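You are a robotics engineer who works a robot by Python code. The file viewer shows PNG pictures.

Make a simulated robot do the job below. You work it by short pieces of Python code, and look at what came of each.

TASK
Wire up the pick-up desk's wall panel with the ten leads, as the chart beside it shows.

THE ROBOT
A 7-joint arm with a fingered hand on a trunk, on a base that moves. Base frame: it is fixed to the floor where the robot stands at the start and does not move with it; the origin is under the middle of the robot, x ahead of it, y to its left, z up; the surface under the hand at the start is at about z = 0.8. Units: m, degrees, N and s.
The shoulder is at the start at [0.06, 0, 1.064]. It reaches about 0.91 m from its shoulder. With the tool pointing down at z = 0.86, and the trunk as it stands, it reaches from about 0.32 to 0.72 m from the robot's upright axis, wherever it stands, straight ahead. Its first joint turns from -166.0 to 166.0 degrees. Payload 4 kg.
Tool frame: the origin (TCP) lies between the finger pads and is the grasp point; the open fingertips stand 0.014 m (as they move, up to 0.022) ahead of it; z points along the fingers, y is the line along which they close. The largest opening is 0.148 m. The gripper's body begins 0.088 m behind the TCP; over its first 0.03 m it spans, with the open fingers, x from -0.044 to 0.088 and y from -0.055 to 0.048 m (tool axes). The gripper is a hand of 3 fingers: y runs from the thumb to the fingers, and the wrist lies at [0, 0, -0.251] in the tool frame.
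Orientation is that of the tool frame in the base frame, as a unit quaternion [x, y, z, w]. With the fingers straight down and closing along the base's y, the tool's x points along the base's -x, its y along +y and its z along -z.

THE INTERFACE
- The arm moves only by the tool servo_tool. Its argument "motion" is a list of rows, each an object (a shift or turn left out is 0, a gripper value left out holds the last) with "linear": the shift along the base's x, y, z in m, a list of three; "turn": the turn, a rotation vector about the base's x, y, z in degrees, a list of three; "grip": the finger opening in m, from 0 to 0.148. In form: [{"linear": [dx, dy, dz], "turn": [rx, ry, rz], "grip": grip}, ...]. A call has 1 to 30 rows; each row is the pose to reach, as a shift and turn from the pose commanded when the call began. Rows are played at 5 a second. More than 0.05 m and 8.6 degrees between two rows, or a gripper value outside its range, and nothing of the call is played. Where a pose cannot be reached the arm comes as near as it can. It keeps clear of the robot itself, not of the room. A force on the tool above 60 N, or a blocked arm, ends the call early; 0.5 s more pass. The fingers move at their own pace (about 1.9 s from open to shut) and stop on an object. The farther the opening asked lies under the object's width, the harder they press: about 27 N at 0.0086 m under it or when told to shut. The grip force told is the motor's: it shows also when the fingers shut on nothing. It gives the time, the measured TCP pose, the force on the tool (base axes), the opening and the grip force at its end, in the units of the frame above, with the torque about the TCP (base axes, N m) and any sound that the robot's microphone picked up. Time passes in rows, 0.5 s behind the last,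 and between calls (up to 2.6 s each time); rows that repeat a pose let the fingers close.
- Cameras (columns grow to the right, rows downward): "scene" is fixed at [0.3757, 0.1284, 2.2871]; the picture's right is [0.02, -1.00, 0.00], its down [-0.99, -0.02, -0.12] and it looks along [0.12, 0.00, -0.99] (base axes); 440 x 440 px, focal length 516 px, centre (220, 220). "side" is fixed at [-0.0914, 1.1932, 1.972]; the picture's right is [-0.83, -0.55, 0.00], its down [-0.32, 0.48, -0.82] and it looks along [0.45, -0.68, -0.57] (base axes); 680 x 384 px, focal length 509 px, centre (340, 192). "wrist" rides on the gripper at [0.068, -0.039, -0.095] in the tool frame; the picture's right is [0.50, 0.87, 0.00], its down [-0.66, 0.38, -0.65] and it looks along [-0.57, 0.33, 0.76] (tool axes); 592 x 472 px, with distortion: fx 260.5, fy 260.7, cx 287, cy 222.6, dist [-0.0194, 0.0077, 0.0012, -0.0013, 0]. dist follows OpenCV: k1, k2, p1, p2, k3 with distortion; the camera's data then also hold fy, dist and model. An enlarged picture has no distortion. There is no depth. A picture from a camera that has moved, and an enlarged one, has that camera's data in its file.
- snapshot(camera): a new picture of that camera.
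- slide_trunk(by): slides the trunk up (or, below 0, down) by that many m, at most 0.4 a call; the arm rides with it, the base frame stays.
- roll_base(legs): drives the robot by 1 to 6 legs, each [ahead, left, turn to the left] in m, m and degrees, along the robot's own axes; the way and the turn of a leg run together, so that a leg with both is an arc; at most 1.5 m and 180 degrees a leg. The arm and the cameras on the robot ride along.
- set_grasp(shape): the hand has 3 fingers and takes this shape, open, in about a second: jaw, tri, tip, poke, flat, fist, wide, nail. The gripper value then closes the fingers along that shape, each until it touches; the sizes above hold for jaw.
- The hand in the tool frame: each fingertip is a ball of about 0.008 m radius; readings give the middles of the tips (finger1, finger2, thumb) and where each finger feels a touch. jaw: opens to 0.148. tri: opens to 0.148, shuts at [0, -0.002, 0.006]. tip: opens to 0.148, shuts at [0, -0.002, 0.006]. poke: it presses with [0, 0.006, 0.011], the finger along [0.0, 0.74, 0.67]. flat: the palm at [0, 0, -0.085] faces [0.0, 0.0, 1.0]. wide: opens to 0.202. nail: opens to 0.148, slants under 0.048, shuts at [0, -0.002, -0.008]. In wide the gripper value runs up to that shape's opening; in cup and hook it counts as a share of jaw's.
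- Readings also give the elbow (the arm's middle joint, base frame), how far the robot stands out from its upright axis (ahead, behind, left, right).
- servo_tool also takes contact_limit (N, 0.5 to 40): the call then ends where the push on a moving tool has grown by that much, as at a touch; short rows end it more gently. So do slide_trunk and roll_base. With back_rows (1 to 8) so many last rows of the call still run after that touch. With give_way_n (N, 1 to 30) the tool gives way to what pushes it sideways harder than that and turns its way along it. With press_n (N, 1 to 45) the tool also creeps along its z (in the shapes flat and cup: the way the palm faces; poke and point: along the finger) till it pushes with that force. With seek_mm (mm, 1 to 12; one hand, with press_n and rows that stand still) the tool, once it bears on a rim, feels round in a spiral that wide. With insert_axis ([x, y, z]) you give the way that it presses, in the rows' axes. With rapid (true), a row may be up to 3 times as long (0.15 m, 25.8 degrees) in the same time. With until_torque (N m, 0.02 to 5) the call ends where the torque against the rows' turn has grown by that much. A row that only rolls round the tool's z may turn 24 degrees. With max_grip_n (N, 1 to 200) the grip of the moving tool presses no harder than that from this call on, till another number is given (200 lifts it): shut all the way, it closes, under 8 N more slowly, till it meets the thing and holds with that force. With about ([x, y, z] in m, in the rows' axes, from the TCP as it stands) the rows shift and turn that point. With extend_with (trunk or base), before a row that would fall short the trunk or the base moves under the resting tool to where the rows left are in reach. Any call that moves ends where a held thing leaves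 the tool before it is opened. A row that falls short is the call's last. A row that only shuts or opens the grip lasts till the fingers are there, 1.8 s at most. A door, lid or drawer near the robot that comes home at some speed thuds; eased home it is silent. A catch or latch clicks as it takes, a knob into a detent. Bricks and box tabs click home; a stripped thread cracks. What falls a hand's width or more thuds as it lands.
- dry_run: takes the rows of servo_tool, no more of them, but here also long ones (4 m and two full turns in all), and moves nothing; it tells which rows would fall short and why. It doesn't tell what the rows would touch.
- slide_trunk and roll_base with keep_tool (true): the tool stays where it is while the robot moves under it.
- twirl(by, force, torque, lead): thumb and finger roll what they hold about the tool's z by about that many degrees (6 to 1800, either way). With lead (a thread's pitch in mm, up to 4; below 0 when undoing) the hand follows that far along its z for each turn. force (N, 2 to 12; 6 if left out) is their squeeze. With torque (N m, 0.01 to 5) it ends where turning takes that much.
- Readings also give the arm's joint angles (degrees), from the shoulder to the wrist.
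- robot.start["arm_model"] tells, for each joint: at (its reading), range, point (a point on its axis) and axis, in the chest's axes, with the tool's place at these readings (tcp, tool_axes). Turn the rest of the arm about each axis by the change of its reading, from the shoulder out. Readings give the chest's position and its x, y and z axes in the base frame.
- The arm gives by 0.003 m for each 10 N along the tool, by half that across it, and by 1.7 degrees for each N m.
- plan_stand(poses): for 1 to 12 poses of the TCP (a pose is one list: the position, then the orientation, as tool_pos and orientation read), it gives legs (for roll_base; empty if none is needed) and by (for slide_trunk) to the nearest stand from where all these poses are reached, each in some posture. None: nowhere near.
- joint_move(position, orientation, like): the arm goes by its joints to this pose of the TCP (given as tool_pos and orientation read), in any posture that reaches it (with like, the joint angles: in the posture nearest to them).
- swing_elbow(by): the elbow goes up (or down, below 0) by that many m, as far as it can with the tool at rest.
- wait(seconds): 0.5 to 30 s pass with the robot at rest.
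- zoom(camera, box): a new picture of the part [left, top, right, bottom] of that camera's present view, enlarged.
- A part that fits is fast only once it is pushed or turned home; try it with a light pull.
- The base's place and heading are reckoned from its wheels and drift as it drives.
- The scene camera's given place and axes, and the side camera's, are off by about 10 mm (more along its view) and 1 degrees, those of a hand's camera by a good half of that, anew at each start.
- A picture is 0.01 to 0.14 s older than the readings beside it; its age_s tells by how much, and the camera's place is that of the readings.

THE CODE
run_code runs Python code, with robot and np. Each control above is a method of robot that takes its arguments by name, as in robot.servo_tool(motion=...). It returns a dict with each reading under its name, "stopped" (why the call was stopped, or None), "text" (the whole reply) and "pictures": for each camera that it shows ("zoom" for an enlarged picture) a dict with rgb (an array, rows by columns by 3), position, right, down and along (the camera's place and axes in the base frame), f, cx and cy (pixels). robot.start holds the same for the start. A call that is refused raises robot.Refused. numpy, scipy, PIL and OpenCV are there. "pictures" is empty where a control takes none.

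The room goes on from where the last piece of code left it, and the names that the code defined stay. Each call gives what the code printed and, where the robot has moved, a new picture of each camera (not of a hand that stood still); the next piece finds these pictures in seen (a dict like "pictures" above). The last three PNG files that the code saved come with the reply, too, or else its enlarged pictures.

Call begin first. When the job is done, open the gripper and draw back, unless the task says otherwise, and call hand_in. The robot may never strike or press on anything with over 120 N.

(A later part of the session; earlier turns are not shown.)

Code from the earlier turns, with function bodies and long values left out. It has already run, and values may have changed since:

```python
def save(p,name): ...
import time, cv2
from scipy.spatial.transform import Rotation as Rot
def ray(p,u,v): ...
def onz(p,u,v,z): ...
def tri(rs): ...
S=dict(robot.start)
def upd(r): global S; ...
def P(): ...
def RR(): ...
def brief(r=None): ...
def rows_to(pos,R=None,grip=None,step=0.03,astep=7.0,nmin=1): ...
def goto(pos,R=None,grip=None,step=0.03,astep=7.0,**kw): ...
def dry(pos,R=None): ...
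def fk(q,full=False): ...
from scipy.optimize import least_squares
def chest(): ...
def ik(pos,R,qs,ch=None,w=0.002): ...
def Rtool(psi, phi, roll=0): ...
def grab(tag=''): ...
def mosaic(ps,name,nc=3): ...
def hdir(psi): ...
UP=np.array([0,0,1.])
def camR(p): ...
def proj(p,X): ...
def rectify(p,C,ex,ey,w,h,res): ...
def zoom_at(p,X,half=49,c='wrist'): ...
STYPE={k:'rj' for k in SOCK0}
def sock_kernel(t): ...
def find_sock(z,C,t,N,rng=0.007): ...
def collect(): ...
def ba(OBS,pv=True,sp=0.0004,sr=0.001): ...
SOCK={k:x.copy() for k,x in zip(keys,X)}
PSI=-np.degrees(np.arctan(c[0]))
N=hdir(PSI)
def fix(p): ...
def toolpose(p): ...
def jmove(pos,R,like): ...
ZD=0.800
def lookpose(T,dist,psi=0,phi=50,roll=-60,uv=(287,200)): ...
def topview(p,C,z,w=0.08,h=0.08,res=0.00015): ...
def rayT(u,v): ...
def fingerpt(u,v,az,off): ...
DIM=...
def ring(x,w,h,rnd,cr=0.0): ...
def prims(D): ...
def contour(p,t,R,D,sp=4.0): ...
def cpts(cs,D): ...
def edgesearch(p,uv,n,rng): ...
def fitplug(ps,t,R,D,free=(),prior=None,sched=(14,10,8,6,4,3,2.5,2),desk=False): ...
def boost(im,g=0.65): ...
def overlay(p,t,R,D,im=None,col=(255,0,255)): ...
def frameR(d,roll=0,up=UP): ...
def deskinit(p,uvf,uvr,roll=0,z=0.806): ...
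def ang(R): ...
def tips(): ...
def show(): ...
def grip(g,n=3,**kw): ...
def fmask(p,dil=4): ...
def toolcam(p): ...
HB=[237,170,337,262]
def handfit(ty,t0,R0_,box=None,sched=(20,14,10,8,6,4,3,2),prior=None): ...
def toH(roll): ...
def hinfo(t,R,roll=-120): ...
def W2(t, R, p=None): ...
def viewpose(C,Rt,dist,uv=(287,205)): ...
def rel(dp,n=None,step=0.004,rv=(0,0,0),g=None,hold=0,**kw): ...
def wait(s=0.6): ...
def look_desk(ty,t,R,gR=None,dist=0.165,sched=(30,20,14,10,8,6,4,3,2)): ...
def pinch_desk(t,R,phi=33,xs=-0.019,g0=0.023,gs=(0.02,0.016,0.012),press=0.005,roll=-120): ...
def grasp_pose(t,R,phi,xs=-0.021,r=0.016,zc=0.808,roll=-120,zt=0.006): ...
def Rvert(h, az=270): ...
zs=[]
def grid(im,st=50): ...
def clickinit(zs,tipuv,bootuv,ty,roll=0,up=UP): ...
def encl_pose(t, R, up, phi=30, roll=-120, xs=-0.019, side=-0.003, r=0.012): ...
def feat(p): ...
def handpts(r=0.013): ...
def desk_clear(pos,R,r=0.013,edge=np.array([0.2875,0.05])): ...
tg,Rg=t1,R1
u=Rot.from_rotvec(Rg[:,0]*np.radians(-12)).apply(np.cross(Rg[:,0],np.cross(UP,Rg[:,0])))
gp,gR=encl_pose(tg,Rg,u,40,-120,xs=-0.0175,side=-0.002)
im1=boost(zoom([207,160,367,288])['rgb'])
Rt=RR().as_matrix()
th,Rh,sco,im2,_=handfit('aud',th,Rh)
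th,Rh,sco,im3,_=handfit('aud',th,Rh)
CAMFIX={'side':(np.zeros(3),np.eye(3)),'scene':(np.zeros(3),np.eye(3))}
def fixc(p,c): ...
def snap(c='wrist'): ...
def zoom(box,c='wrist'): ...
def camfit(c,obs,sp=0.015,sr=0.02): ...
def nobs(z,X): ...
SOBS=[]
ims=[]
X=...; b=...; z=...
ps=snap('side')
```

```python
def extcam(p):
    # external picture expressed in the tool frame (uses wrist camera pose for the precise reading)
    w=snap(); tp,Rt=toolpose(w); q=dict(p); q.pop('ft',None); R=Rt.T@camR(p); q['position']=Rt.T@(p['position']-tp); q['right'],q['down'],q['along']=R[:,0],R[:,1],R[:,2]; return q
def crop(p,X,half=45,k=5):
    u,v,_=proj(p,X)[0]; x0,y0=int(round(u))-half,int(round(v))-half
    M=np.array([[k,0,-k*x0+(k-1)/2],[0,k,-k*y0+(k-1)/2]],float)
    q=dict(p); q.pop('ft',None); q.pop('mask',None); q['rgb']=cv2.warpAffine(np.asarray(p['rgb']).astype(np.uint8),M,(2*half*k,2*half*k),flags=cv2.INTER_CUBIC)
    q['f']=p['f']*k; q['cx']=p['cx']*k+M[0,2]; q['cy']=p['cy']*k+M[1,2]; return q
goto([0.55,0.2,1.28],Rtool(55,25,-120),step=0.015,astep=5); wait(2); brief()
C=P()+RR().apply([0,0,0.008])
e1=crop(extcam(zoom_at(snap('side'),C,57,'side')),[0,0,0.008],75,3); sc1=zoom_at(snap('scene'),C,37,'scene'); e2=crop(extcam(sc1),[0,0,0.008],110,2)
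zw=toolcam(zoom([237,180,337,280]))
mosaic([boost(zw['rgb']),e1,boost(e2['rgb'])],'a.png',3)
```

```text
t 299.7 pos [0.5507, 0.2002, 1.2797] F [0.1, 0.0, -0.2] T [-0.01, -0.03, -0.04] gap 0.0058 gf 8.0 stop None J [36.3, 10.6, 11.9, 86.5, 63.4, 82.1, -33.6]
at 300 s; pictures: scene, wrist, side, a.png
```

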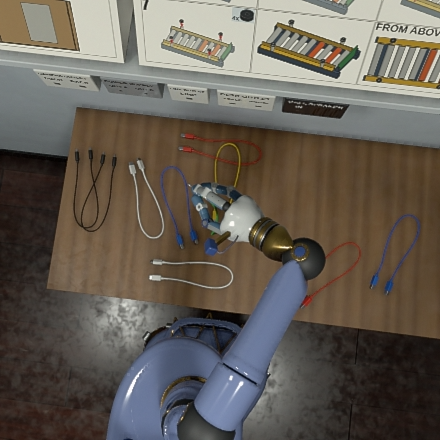

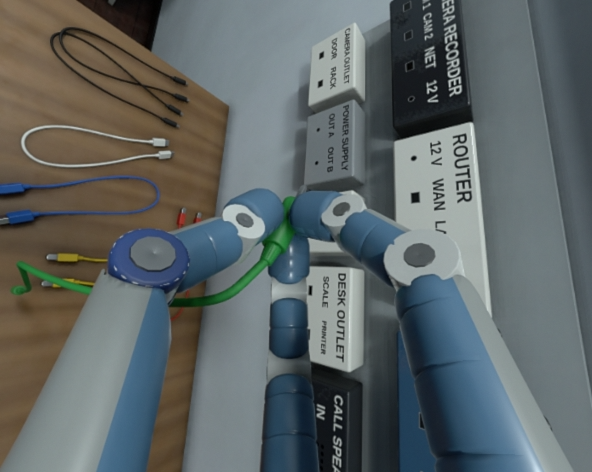

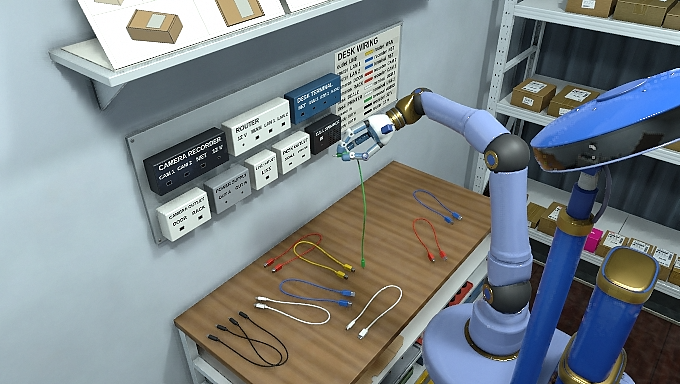

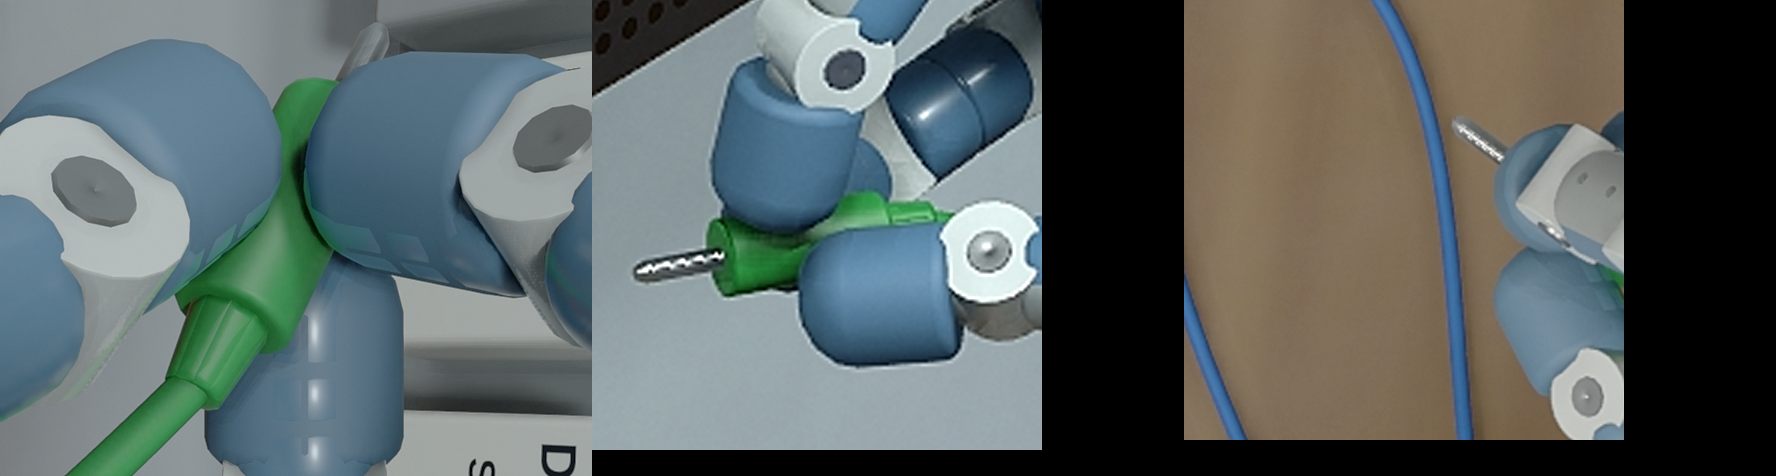

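```python
BLUE=False
def fmask(p,dil=3):
    im=cv2.GaussianBlur(np.asarray(p['rgb']).astype(np.uint8),(0,0),1.2); h=cv2.cvtColor(im,cv2.COLOR_RGB2HSV)
    m=(h[...,0]>=93)&(h[...,0]<=114)&(h[...,1]>70)&(h[...,2]>14)
    if BLUE: m&=~((h[...,0]>=106)&(h[...,1]>175))
    m=cv2.morphologyEx(m.astype(np.uint8),cv2.MORPH_OPEN,np.ones((7,7),np.uint8)); m=cv2.morphologyEx(m,cv2.MORPH_CLOSE,np.ones((9,9),np.uint8))
    return cv2.dilate(m,np.ones((2*dil+1,)*2,np.uint8))
zw['mask']=fmask(zw); e1['mask']=fmask(e1)
th,Rh=clickinit([zw,e1],[(378,27),(41,273)],[(190,393),(343,219)],'aud',up=np.array([1,0,0]))
print(hinfo(th,Rh))
th,Rh,D,sco=fitplug([zw,e1],th,Rh,DIM['aud'],sched=(10,8,6,4,3,2)); print(hinfo(th,Rh),sco)
t1,R1,D,sco=fitplug([zw],th,Rh,DIM['aud'],sched=(6,4,3,2,2,2)); print(hinfo(t1,R1),sco)
mosaic([overlay(zw,th,Rh,D),overlay(e1,th,Rh,D),overlay(e2,th,Rh,D)],'a.png',3)
```

```text
len 0.04855225706153185 0.048 [0.0004 0.0004] [0.0002 0.0002]
front(fwd,left,up) [22.2  -2.88  2.38] yaw,tilt,roll [ -0.3  26.8 -32.8]
front(fwd,left,up) [22.37 -2.44  2.87] yaw,tilt,roll [  3.   29.8 -32.4] 0.5750005841255188
front(fwd,left,up) [20.38 -1.32  3.26] yaw,tilt,roll [  0.6  27.9 -28.4] 0.6423105001449585
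at 300 s; pictures: a.png
```

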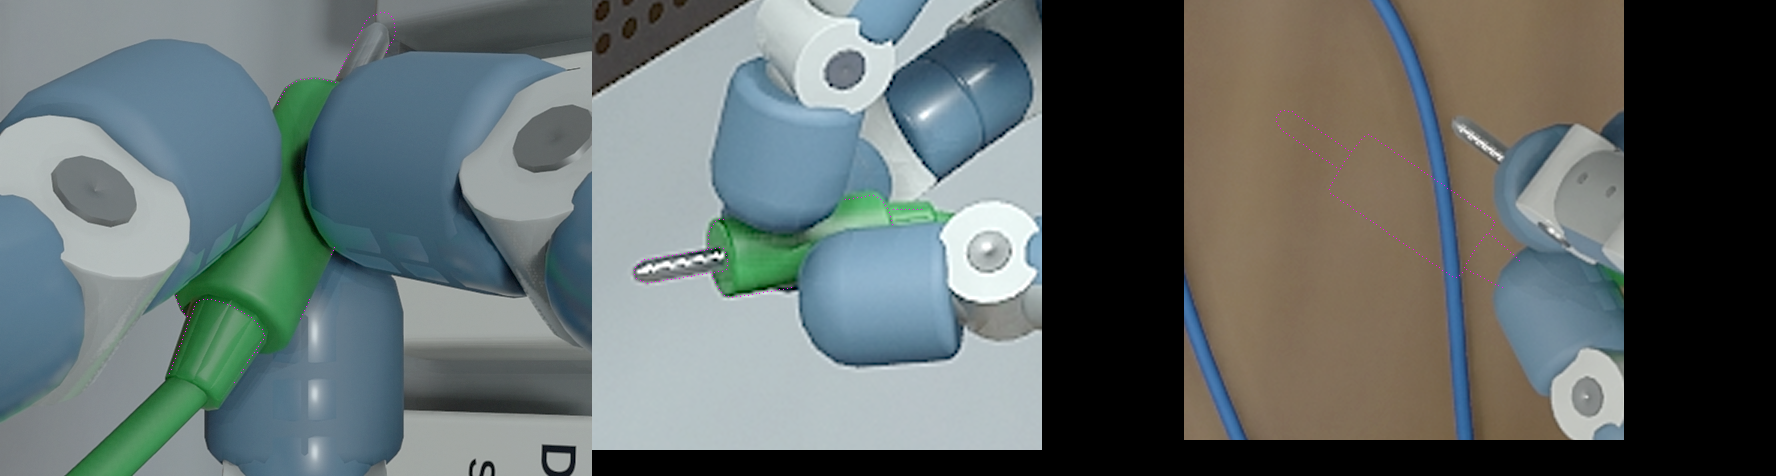

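```python
for k in DIM: DIM[k].update(b0=0.0072,b1=0.0052,bl=0.008)
def prims(D):
    L,W,H,nl,nw,nh,rnd=[D[k] for k in ('L','W','H','nl','nw','nh','rnd')]
    e=D.get('e',0.0006 if rnd else 0.0015); ef=D.get('ef',0.0002 if rnd else e)
    cr=lambda s:max(e-s,1e-5)
    body=np.vstack([ring(x,W-2*s,H-2*s,rnd,cr(s)) for x,s in [(-L,e),(-L+0.3*e,0.3*e),(-L+e,0),(-ef,0),(-0.3*ef,0.3*ef),(0,ef)]])
    ch=D.get('ch',0.0012); cl=D.get('cl',0.002)
    nose=np.vstack([ring(0,nw,nh,rnd,1e-4),ring(nl-cl,nw,nh,rnd,1e-4),ring(nl,nw-2*ch,nh-2*ch,rnd,1e-4)])
    boot=np.vstack([ring(-L,D['b0'],D['b0'],1),ring(-L-D['bl'],D['b1'],D['b1'],1)])
    return [body,nose,boot]
def shifted(p,s):
    q=dict(p); q['position']=np.array(p['position'])+s[0]*p['right']+s[1]*p['down']; return q
def fitplug(ps,t,R,D,free=(),prior=None,sched=(14,10,8,6,4,3,2.5,2),desk=False,sh=None,wn=1.0):
    D=dict(D); t=np.array(t,float); R=np.array(R,float); n_=len(ps)
    if sh is None: sh=[0]+[0.0007]*(n_-1)
    for p in ps: feat(p)
    SH=np.zeros((n_,2)); nf=len(free); idx=[i for i in range(n_) if sh[i]>0]
    for rng in sched:
        data=[]
        for i,p in enumerate(ps):
            q=shifted(p,SH[i]); cs=contour(q,t,R,D)
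            if len(cs)==0: continue
            uv=proj(q,cpts(cs,D)@R.T+t)[:,:2]; n=cs[:,4:6]; s,w,g0,ok=edgesearch(p,uv,n,rng)
            w=w*np.where(cs[:,0]==1,wn,1.0)
            data.append((i,cs,uv+n*s[:,None],n,w,g0,ok,s))
        cen=np.array([-0.008,0,0])
        def un(x):
            Rn=R@Rot.from_rotvec(x[3:6]*20).as_matrix(); tn=t+R@cen-Rn@cen+x[:3]; Dn=dict(D)
            for i,k in enumerate(free): Dn[k]=D[k]+x[6+i]
            if D['rnd']: Dn['H']=Dn['W']; Dn['nh']=Dn['nw']
            S_=SH.copy()
            for j,i in enumerate(idx): S_[i]+=x[6+nf+2*j:8+nf+2*j]
            return tn,Rn,Dn,S_
        pts0=None if nf else [cpts(d[1],D) for d in data]
        def f(x):
            tn,Rn,Dn,S_=un(x); res=[]
            for j,(i,cs,tg_,n,w,*_) in enumerate(data):
                Q=cpts(cs,Dn) if nf else pts0[j]
                e=((proj(shifted(ps[i],S_[i]),Q@Rn.T+tn)[:,:2]-tg_)*n).sum(1); c=max(rng/3,0.7)
                res.append(0.5*w*np.sign(e)*np.sqrt(c*c*np.log1p((e/c)**2)))
            res.append(x/0.004)
            for i in idx: res.append(S_[i]/sh[i])
            if desk:
                B=prims(Dn)[0]@Rn.T+tn; res.append([(B[:,2].min()-ZD)/0.0004,Rn[2,0]/0.01])
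            if prior: res.append(prior(tn,Rn))
            return np.concatenate(res)
        s=least_squares(f,np.zeros(6+nf+2*len(idx)),x_scale=1e-3,max_nfev=12)
        t,R,D,SH=un(s.x)
    for p,s_ in zip(ps,SH): p['SH']=s_
    sco=np.concatenate([(d[4]*(abs(d[7])<1.0))[d[6]] for d in data]).mean()
    return t,R,D,float(sco)
def overlay(p,t,R,D,im=None,col=(255,0,255)):
    im=boost(p['rgb']) if im is None else im
    q=shifted(p,p.get('SH',(0,0))); cs=contour(q,t,R,D,sp=6)
    if len(cs):
        for u,v,_ in proj(q,cpts(cs,D)@R.T+t):
            if p.get('mask') is None or not(0<=v<im.shape[0] and 0<=u<im.shape[1]) or not p['mask'][int(v),int(u)]: cv2.circle(im,(int(round(u*8)),int(round(v*8))),7,col,-1,cv2.LINE_AA,3)
    return im
t,R,D,sco=fitplug(zs,np.array([0.2596,0.0562,0.787]),frameR(hdir(162.8)*np.cos(0.417)-UP*np.sin(0.417)),DIM['aud'],free=('W','nl','nw','b0','b1','e'[:0] or 'bl'),sched=(6,4,3,2,2,2),sh=[0,0.002])
print({k:round(v*1000,2) for k,v in D.items()},sco,t,ang(R))
ims=[overlay(z,t,R,D) for z in zs]
mosaic(ims,'a.png',2)
```

```text
{'L': 26.0, 'W': np.float64(11.9), 'H': np.float64(11.9), 'nl': np.float64(13.96), 'nw': np.float64(3.41), 'nh': np.float64(3.41), 'rnd': 1000, 'ch': 0.8, 'cl': 1.5, 'b0': np.float64(8.25), 'b1': np.float64(5.63), 'bl': np.float64(8.35)} 0.8764179501318394 [0.2589 0.0559 0.7881] [163.5 -21.7   1.3]
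at 300 s; pictures: a.png
```

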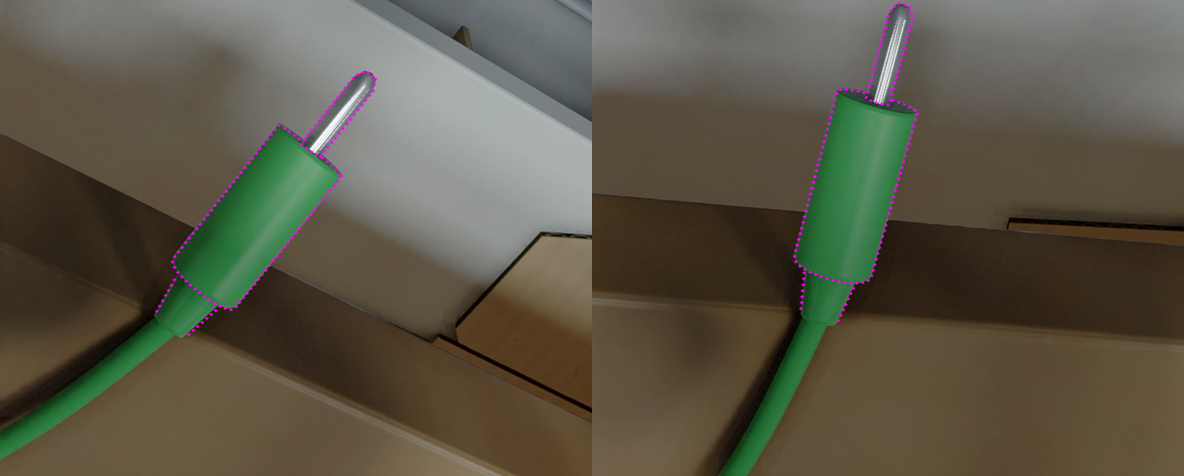

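```python
for k in DIM: DIM[k].update(b0=0.0082,b1=0.0056,bl=0.008)
for k in ('dc','aud'): DIM[k].update(W=0.0119,H=0.0119,e=0.0009)
th,Rh=clickinit([zw,e1],[(378,27),(41,273)],[(190,393),(343,219)],'aud',up=np.array([1,0,0]))
th,Rh,D,sco=fitplug([zw,e1],th,Rh,DIM['aud'],sched=(8,6,4,3,2,2)); print(hinfo(th,Rh),sco,e1['SH'])
ims=[overlay(zw,th,Rh,D),overlay(e1,th,Rh,D)]
t1,R1,D,sco=fitplug([zw],th,Rh,DIM['aud'],sched=(6,4,3,2,2,2)); print(hinfo(t1,R1),sco)
mosaic(ims,'a.png',2)
tp,Rt=toolpose(snap()); tipw=tp+Rt@(th+Rh[:,0]*0.014)
o,d=ray(e2,1454-1184,121); dcam=camR(e2).T@d
SCOBS=[(tipw,dcam[0]/dcam[2],dcam[1]/dcam[2],0.0007)]
# desk references seen earlier by the wrist camera (start picture of the overhead camera)
zc=robot.zoom(camera='scene',box=[60,120,180,240])['pictures']['zoom']; zd=robot.zoom(camera='scene',box=[140,120,300,300])['pictures']['zoom']
def raw(z,u,v): return (u-z['cx'])/z['f'],(v-z['cy'])/z['f']
SCOBS+=[(np.array([0.7398,0.4791,0.806])+hdir(-9.2)*0.0095,*raw(zc,207,128),0.001),(np.array([0.4538,0.0744,0.806])+hdir(175.5)*0.014,*raw(zd,301,347),0.001),(np.array([0.5586,0.1468,0.809])+hdir(177.6)*0.013,*raw(zd,240,257),0.001)]
camfit('scene',SCOBS)
```

```text
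len 0.04855225706153185 0.048 [0.0004 0.0004] [0.0002 0.0002]
front(fwd,left,up) [22.26 -2.67  2.43] yaw,tilt,roll [  1.   27.8 -39.8] 0.7214925524578791 [0.0003 0.0003]
front(fwd,left,up) [22.28 -2.68  2.46] yaw,tilt,roll [  1.1  27.9 -39.4] 0.7507302570238448
scene [-6.1024 12.272  -7.391 ] [ 1.0956 -0.3812 -0.6913] res [-0.   0.1  0.1  0.1 -0.2  0.5  0.1 -0.9]
at 301 s; pictures: a.png
```

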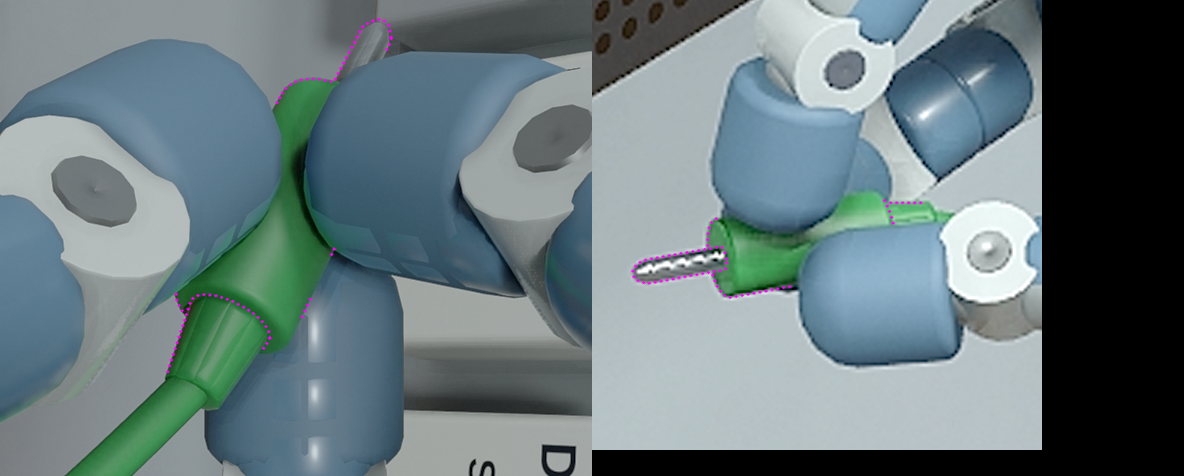

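```python
def align_R(Rh,ty,Rnom):
    # tool orientation that puts the plug along N, roll nearest to Rnom
    Rw=Rnom.as_matrix()@Rh; d=Rw[:,0]; ax=np.cross(d,N); s=np.linalg.norm(ax)
    A=Rot.from_rotvec(ax/s*np.arctan2(s,d@N)) if s>1e-9 else Rot.identity()
    R=A*Rnom
    if not DIM[ty]['rnd']:
        ro=ang(R.as_matrix()@Rh)[2]; ro=(ro+90)%180-90
        R=Rot.from_rotvec(-N*np.radians(ro))*R
    return R
def tip_pose(k,ty,th,Rh,R,gap):
    return SOCK[k]-N*gap-R.apply(th+Rh[:,0]*DIM[ty]['nl'])
LEFT=np.cross(UP,N)
HB2=[232,150,362,254]
def measure(k,ty,refit=True,rng=0.005,box=None):
    global th,Rh
    wait(0.5); p=snap(); tp,Rt=toolpose(p)
    im=None; sco=0
    if refit: th,Rh,sco,im,_=handfit(ty,th,Rh,box=box or [237,172,341,272],sched=(6,4,3,2,2))
    z=zoom_at(p,SOCK[k]); X,b,ims=find_sock(z,SOCK[k],STYPE[k],N,rng)
    tip=tp+Rt@(th+Rh[:,0]*DIM[ty]['nl']); e=X-tip; a=ang(Rt@Rh)
    print('%s: sock shift %s score %.2f | err fwd,left,up %s | plug yaw,pitch,roll %s | fit %.2f %s'%(k,np.round(np.array([(X-SOCK[k])@LEFT,(X-SOCK[k])[2]])*1000,1),b,np.round(np.array([e@N,e@LEFT,e[2]])*1000,2),np.round(a-[PSI,0,0],1),sco,hinfo(th,Rh,HROLL)))
    zi=boost(z['rgb']); u,v,_=proj(z,X)[0]; cv2.drawMarker(zi,(int(u),int(v)),(255,0,0),cv2.MARKER_CROSS,14,1)
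    u,v,_=proj(z,tip+N*(e@N))[0]; cv2.drawMarker(zi,(int(u),int(v)),(255,255,0),cv2.MARKER_TILTED_CROSS,14,1)
    zi=overlay(z,tp+Rt@th,Rt@Rh,DIM[ty],zi)
    return e,[x for x in (im,zi) if x is not None]
HROLL=-120
upd(robot.slide_trunk(by=0.07))
Ri=align_R(Rh,'aud',Rtool(PSI,28,-120)); pp=tip_pose('AUD','aud',th,Rh,Ri,0.015)
goto(pp-N*0.12,Ri,step=0.015,astep=5); brief()
goto(pp-N*0.02,Ri,step=0.012); wait(0.5); goto(pp,Ri,step=0.005,contact_limit=4); brief()
e,ims=measure('AUD','aud'); mosaic(ims,'a.png',2)
```

```text
t 307.0 pos [0.597, -0.0625, 1.2878] F [0.2, 0.0, -0.6] T [-0.02, -0.01, -0.02] gap 0.0058 gf 7.4 stop None J [39.9, 10.2, 5.3, 95.7, 61.9, 32.5, -15.4]
t 311.1 pos [0.7178, -0.0746, 1.2874] F [-0.9, 0.3, -0.6] T [0.03, -0.01, 0.03] gap 0.0058 gf 8.0 stop None J [27.8, 29.2, 0.2, 68.0, 46.7, 32.1, 5.1]
AUD: sock shift [-0.4  0.1] score 1.36 | err fwd,left,up [12.55  1.26  0.69] | plug yaw,pitch,roll [  1.6  -1.6 -44.6] | fit 0.79 front(fwd,left,up) [23.2  -2.96  2.01] yaw,tilt,roll [  2.7  26.2 -45.8]
at 312 s; pictures: scene, wrist, side, a.png
```

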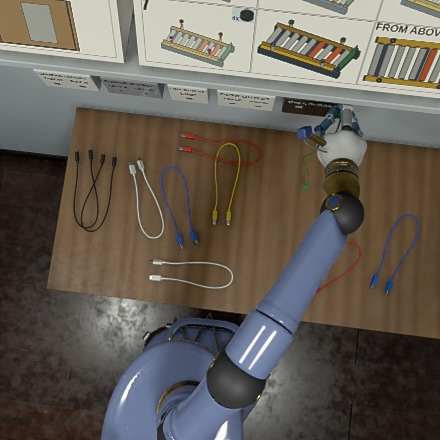

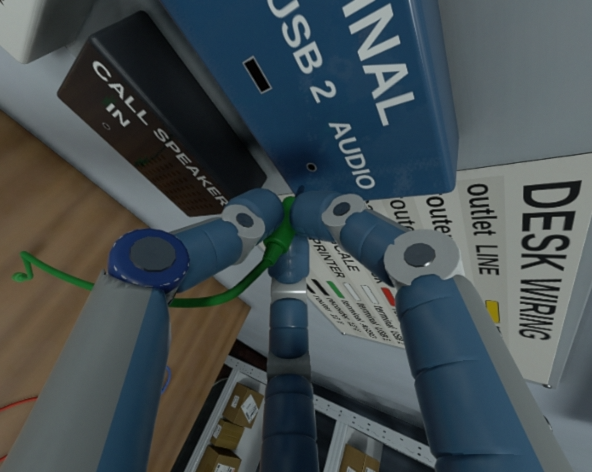

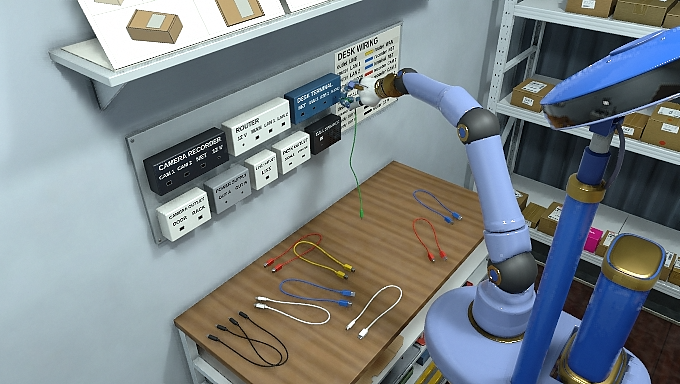

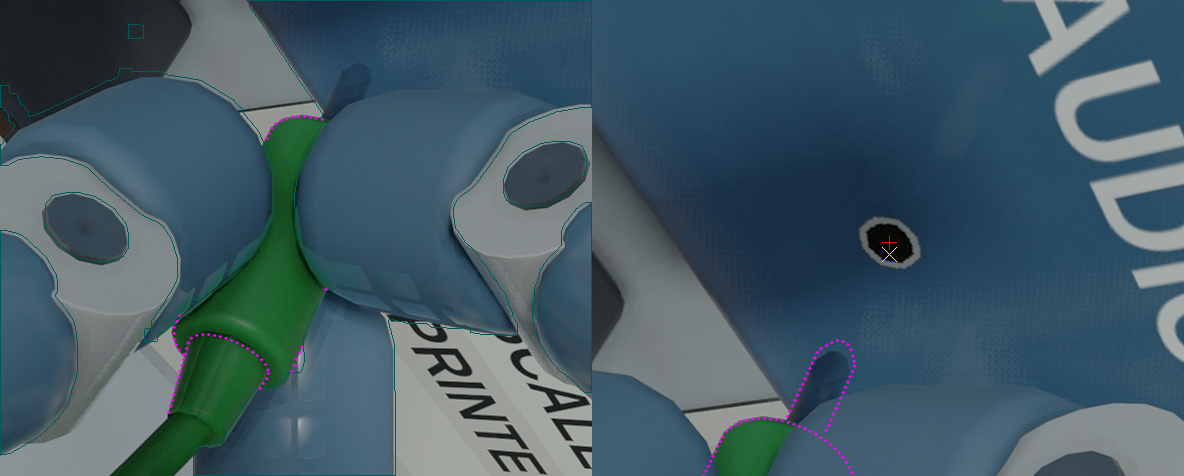

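```python
HMASK=None
def remask(z,src):
    # carry the finger mask of picture src into z (both wrist zooms)
    k=z['f']/src['f']; M=np.array([[k,0,z['cx']-k*src['cx']],[0,k,z['cy']-k*src['cy']]])
    return cv2.warpAffine(src['mask'],M,z['rgb'].shape[1::-1],flags=cv2.INTER_NEAREST)
def handfit(ty,t0,R0_,box=None,sched=(20,14,10,8,6,4,3,2),prior=None):
    z=toolcam(zoom(box or [237,172,341,272])); z['mask']=fmask(z) if HMASK is None else remask(z,HMASK)
    t,R,D,sco=fitplug([z],t0,R0_,DIM[ty],sched=sched,prior=prior)
    im=boost(z['rgb'])
    cs,_=cv2.findContours(z['mask'],cv2.RETR_LIST,cv2.CHAIN_APPROX_NONE); cv2.drawContours(im,cs,-1,(0,90,90),1)
    return t,R,sco,overlay(z,t,R,D,im),z
HMASK=zw; th,Rh=t1,R1
e,ims=measure('AUD','aud')
rel(e-N*0.005,step=0.003,contact_limit=3); 
e,ims2=measure('AUD','aud'); mosaic(ims+ims2,'a.png',2)
```

```text
AUD: sock shift [-0.4  0.1] score 1.38 | err fwd,left,up [12.55  1.21  0.58] | plug yaw,pitch,roll [  1.7  -1.4 -38.9] | fit 0.72 front(fwd,left,up) [23.17 -2.95  2.06] yaw,tilt,roll [  2.7  26.4 -40.1]
AUD: sock shift [0.4 0. ] score 1.33 | err fwd,left,up [ 4.46  0.48 -0.41] | plug yaw,pitch,roll [  1.7  -1.3 -38.6] | fit 0.67 front(fwd,left,up) [23.3  -3.07  1.98] yaw,tilt,roll [  2.6  26.3 -39.8]
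at 316 s; pictures: scene, wrist, side, a.png
```

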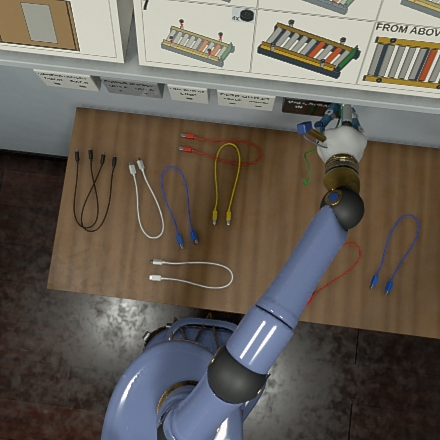

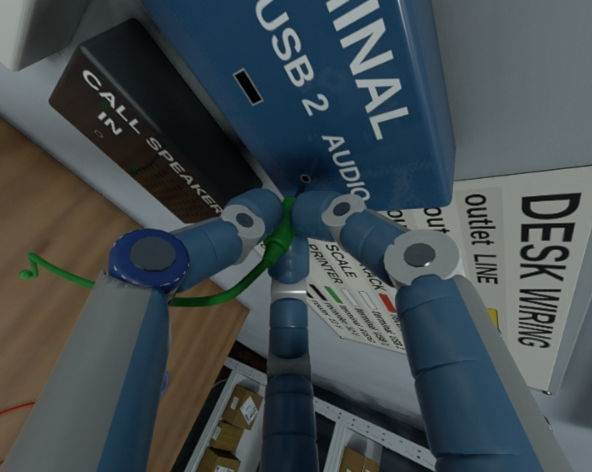

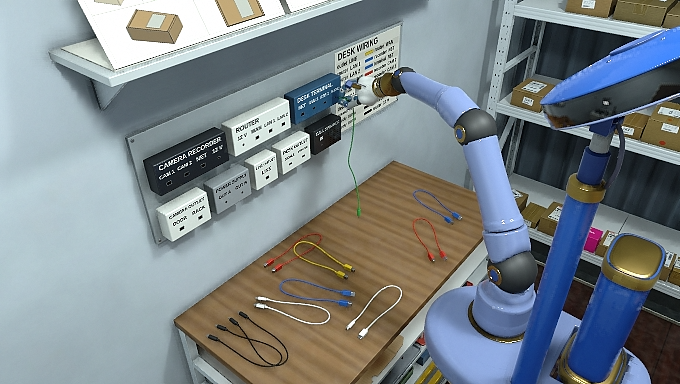

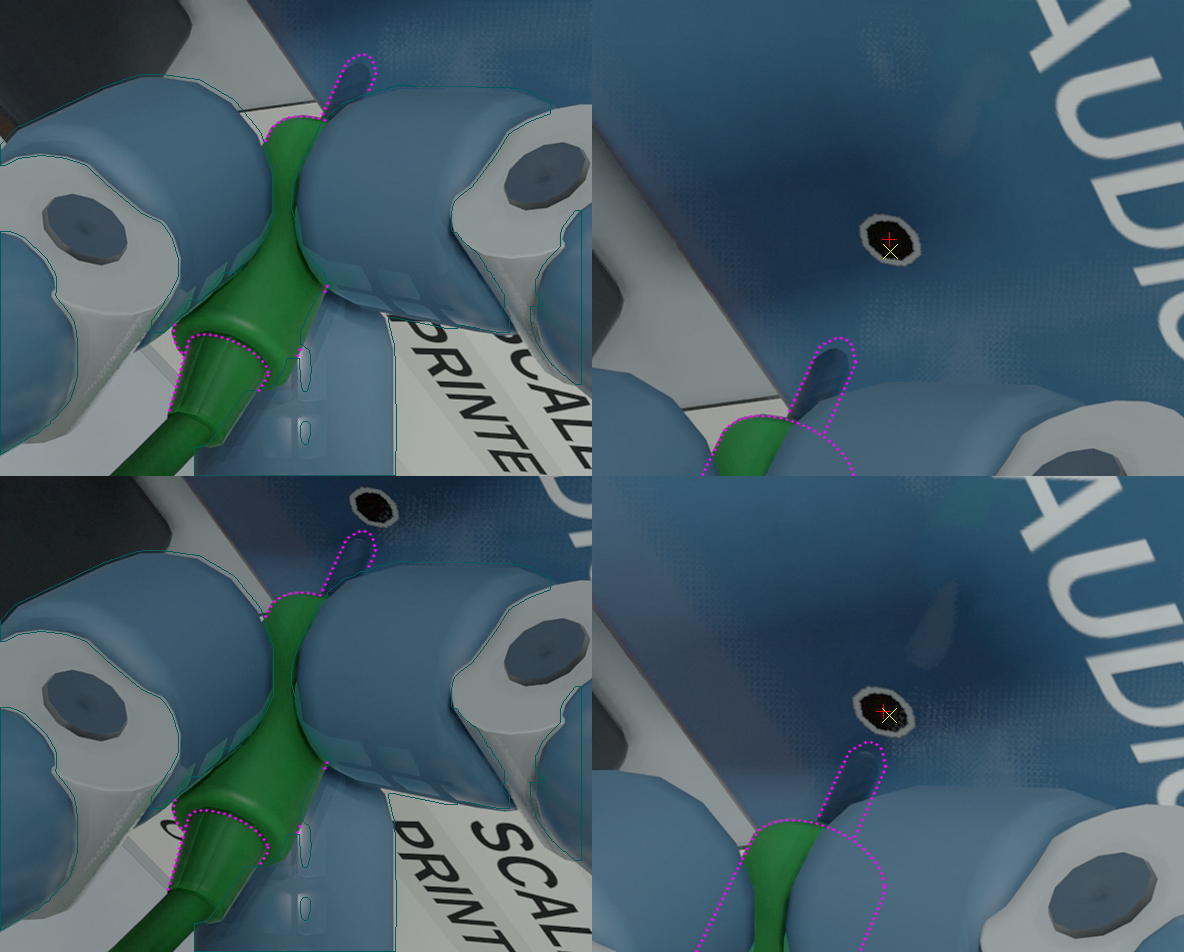

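```python
th,Rh=t1,R1
e,ims=measure('AUD','aud',refit=False)
z=toolcam(zoom([237,172,341,272])); ims.append(overlay(z,th,Rh,DIM['aud']))
es=crop(extcam(zoom_at(snap('side'),SOCK['AUD'],57,'side')),th,50,4); ims.append(overlay(es,th,Rh,DIM['aud']))
mosaic(ims,'a.png',3)
```

```text
AUD: sock shift [0.4 0. ] score 1.31 | err fwd,left,up [ 5.12  0.44 -1.72] | plug yaw,pitch,roll [  0.3   0.2 -38.9] | fit 0.00 front(fwd,left,up) [22.28 -2.68  2.46] yaw,tilt,roll [  1.1  27.9 -39.4]
at 316 s; pictures: scene, wrist, side, a.png
```

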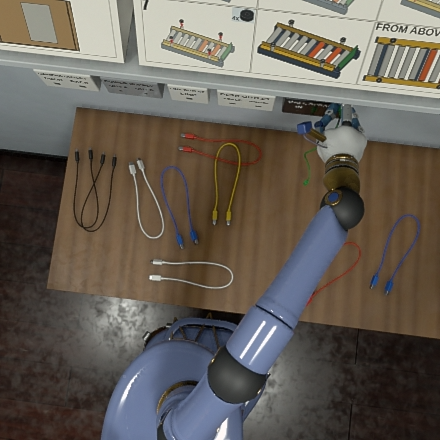

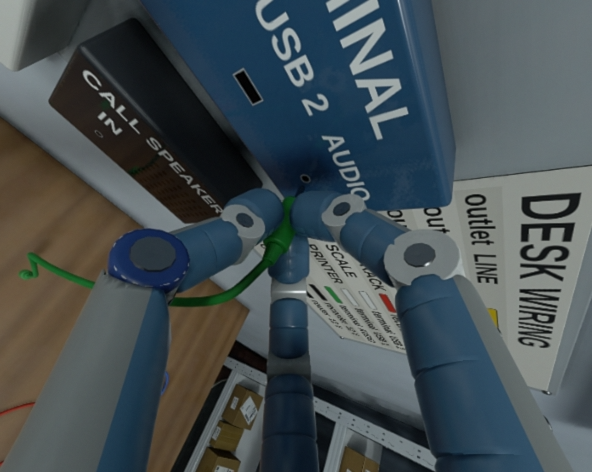

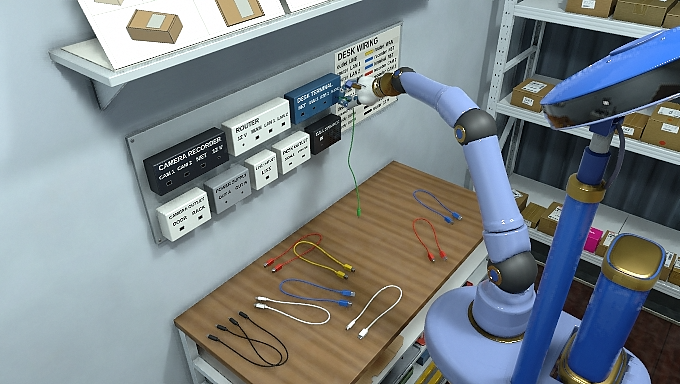

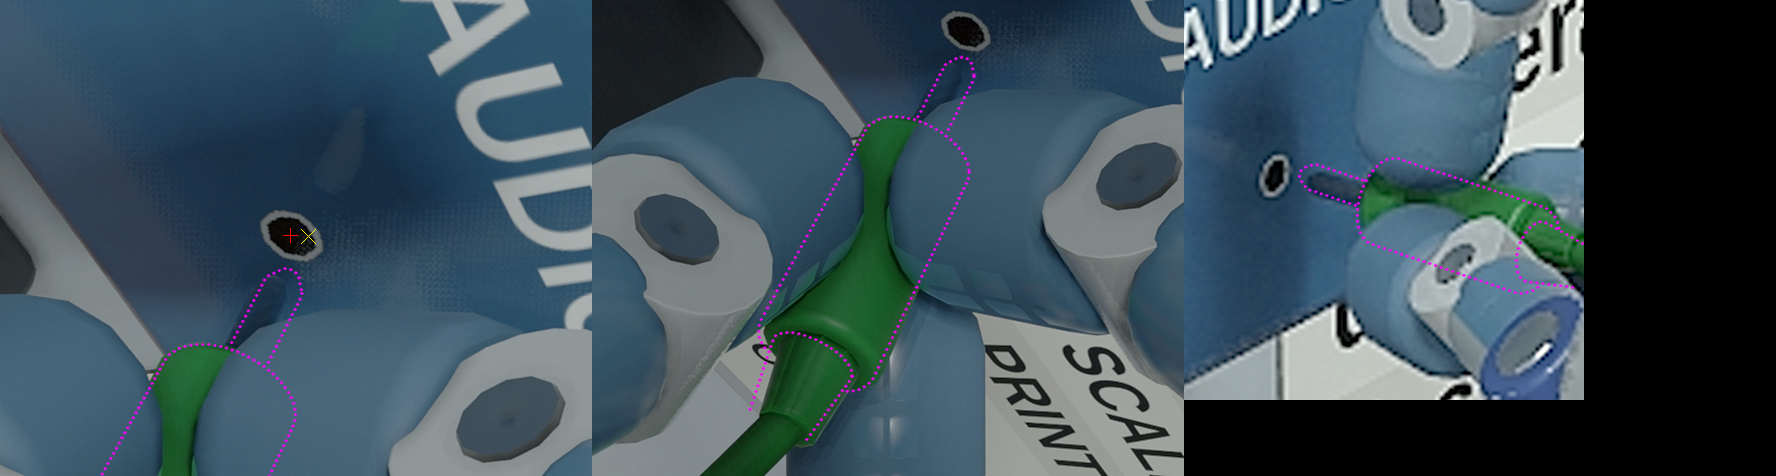

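```python
rel(LEFT*0.0007-UP*0.0006,hold=1); wait(0.5); P0=P()
def depth(): return 'adv %.1f'%((P()-P0)@N*1000)
rel(N*0.009,step=0.001,contact_limit=3); wait(0.6); show(); print(depth())
z1=boost(zoom([247,145,351,245])['rgb'])
es=crop(zoom_at(snap('side'),SOCK['AUD'],57,'side'),SOCK['AUD']-N*0.008,50,4)
mosaic([z1,boost(es['rgb'])],'a.png',2)
```

```text
t 319.9 pos [0.7323, -0.0756, 1.2864] F [-0.3, -0.14, -0.07] T [-0.03, 0.02, -0.02] gap 0.0058 gf 7.8 r [ 8.6 13.8 11.1] z [4.9 7.1 6.1] touch [[0.0038, 0.0034, 0.0072], [-0.0077, 0.0039, 0.0062], [-0.0014, -0.0063, 0.0069]]
adv 7.5
at 320 s; pictures: scene, wrist, side, a.png
```

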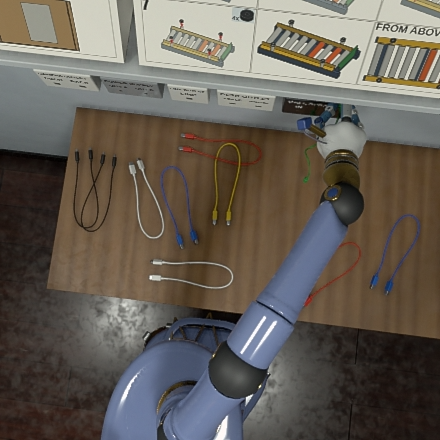

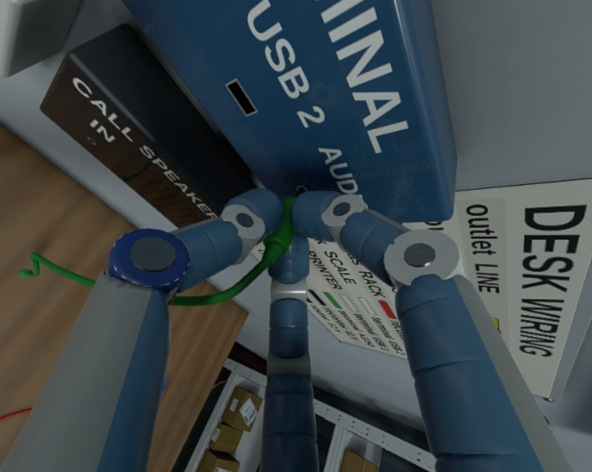

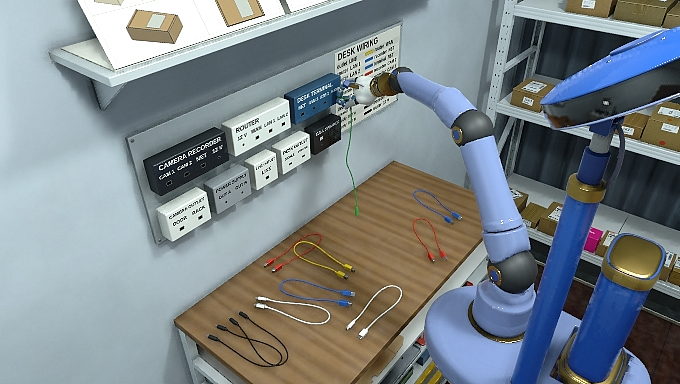

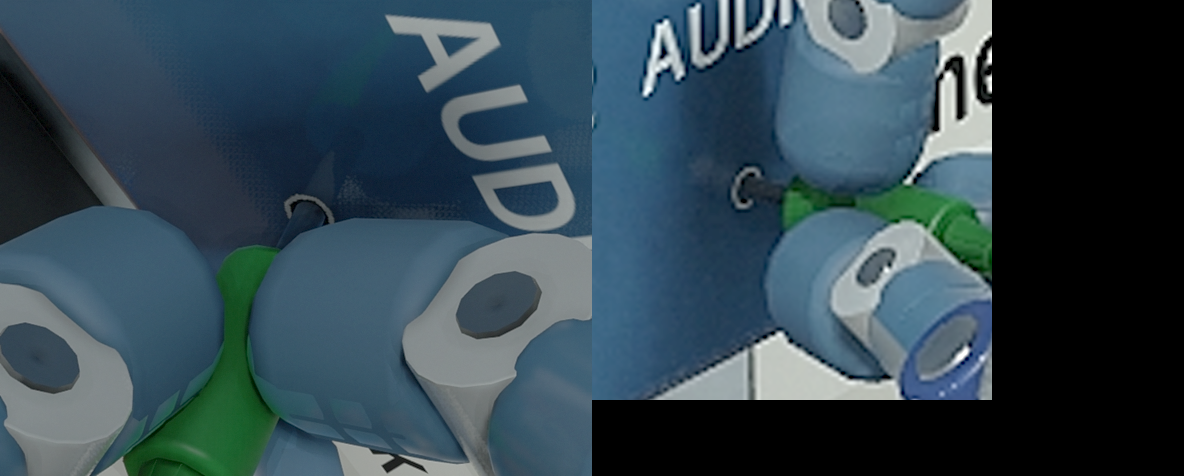

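```python
def show():
    T=tips(); F=np.array(S.get('mean force',S['contact_force']))
    print('t',S['time'],'pos',S['tool_pos'],'F(n,l,u)',np.round([F@N,F@LEFT,F[2]],1),'gap',S['finger_gap'],'gf',S['gripper_force'],'r',(np.hypot(T[:,0],T[:,1])*1000).round(1),'touch',''.join('-' if x is None else 'X' for x in (S.get('touch') or [None]*3)))
    if S.get('stopped'): print('  stopped:',S['stopped'][:70])
    for l in S['text'].split('\n'):
        if any(w in l.lower() for w in ('sound','heard','click','thud','short','seek','sank','sunk')): print('  !',l)
def sideshot(k,half=50,kk=4):
    return boost(crop(zoom_at(snap('side'),SOCK[k],57,'side'),SOCK[k]-N*0.012,half,kk)['rgb'])
ims=[]
for i in range(4):
    rel(N*0.003,step=0.001,hold=2,contact_limit=8); show(); print(depth())
    ims.append(sideshot('AUD'))
    if S['stopped']: break
ims.append(boost(zoom([247,145,351,245])['rgb'])[:400,100:500])
mosaic(ims,'a.png',3)
```

```text
t 322.4 pos [0.7351, -0.0753, 1.2883] F(n,l,u) [-2.2  0.   0.1] gap 0.0062 gf 7.8 r [ 8.6 14.3 11.1] touch XXX
adv 10.2
t 323.8 pos [0.7371, -0.0752, 1.2882] F(n,l,u) [-6.9  0.3 -0.8] gap 0.0066 gf 8.1 r [ 8.6 14.3 11.1] touch XXX
adv 12.2
t 325.2 pos [0.7377, -0.0751, 1.2902] F(n,l,u) [-10.6   0.3  -1.2] gap 0.0068 gf 7.7 r [ 8.6 14.3 11.1] touch XXX
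adv 12.8
t 326.7 pos [0.7412, -0.0773, 1.289] F(n,l,u) [-11.5  -0.1  -1.9] gap 0.0075 gf 7.9 r [ 8.  14.9 12.4] touch XXX
adv 16.5
at 327 s; pictures: scene, wrist, side, a.png
```

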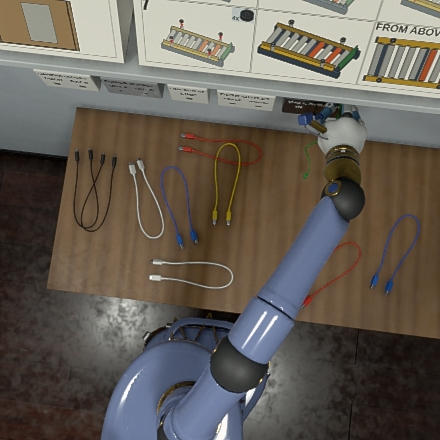

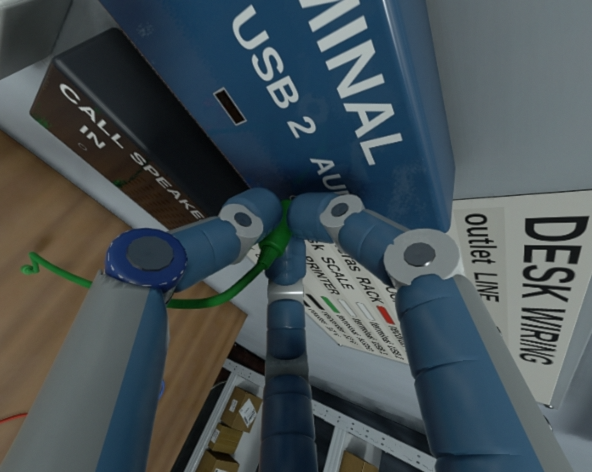

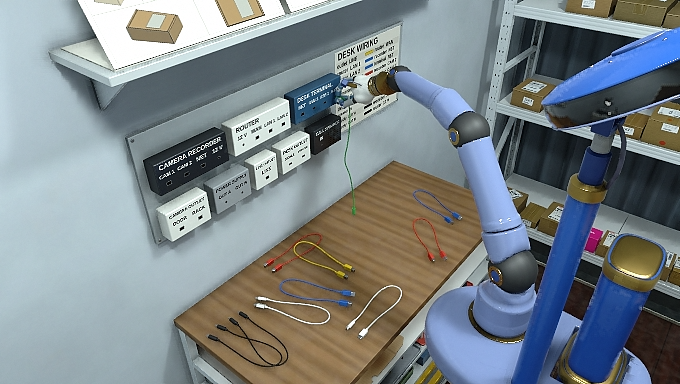

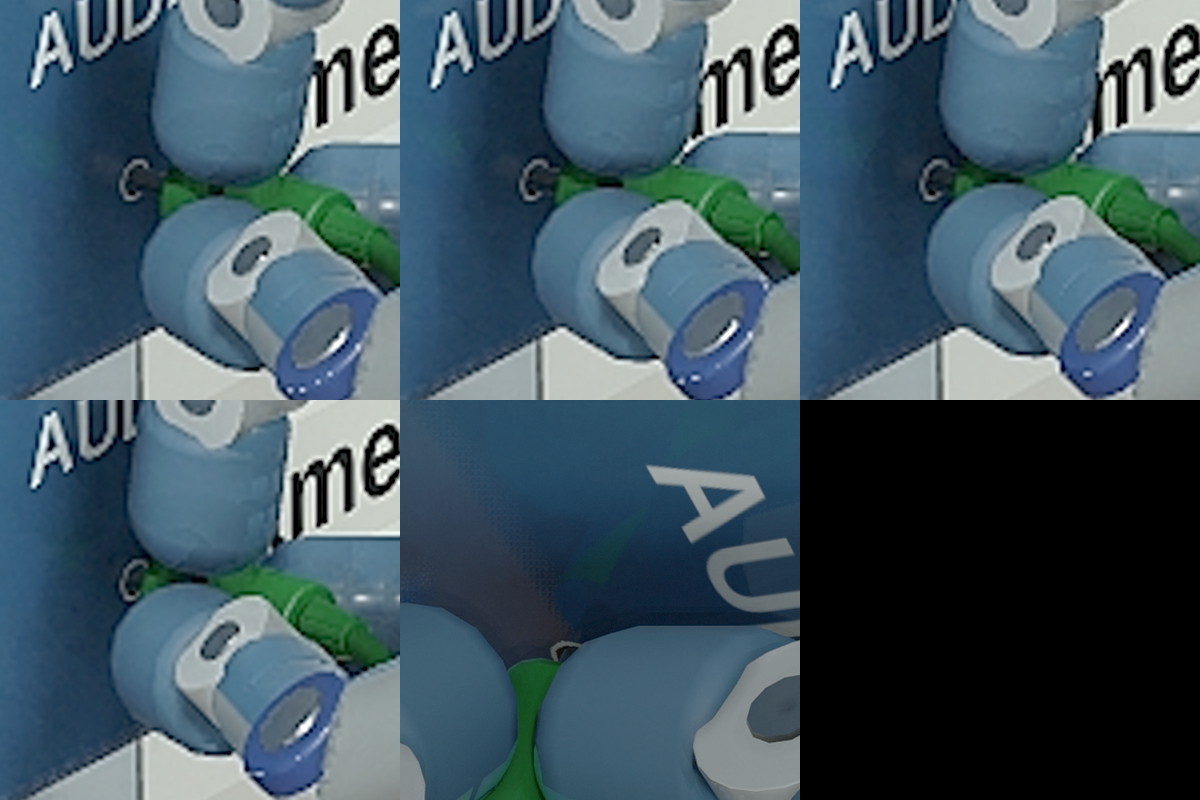

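```python
ims=[]
for i in range(5):
    rel(N*0.002,step=0.001,hold=2,contact_limit=10); show(); print(depth())
    ims.append(sideshot('AUD'))
    if S['stopped'] or np.array(S['mean force'])@N<-19: break
ims.append(boost(zoom([247,165,351,265])['rgb'])[:400,100:500])
mosaic(ims,'a.png',3)
```

```text
t 328.0 pos [0.7408, -0.0762, 1.2887] F(n,l,u) [-13.5  -0.4  -2.1] gap 0.0074 gf 7.6 r [ 8.  13.7 12.4] touch XXX
adv 16.0
t 329.3 pos [0.7431, -0.0782, 1.2881] F(n,l,u) [-14.8  -0.1  -2.2] gap 0.0079 gf 8.0 r [ 8.  13.7 12.4] touch XXX
adv 18.5
t 330.6 pos [0.7466, -0.0779, 1.2896] F(n,l,u) [-15.5  -0.6  -2.8] gap 0.0078 gf 7.5 r [ 8.  13.7 12.4] touch XXX
adv 21.9
t 331.9 pos [0.7464, -0.0769, 1.2894] F(n,l,u) [-15.2  -1.6  -3.1] gap 0.008 gf 8.0 r [ 6.6 13.7 12.4] touch XXX
adv 21.6
t 333.2 pos [0.7482, -0.0779, 1.2878] F(n,l,u) [-15.9  -1.7  -3. ] gap 0.0079 gf 7.8 r [ 6.6 13.7 12.4] touch XXX
adv 23.5
at 333 s; pictures: scene, wrist, side, a.png
```

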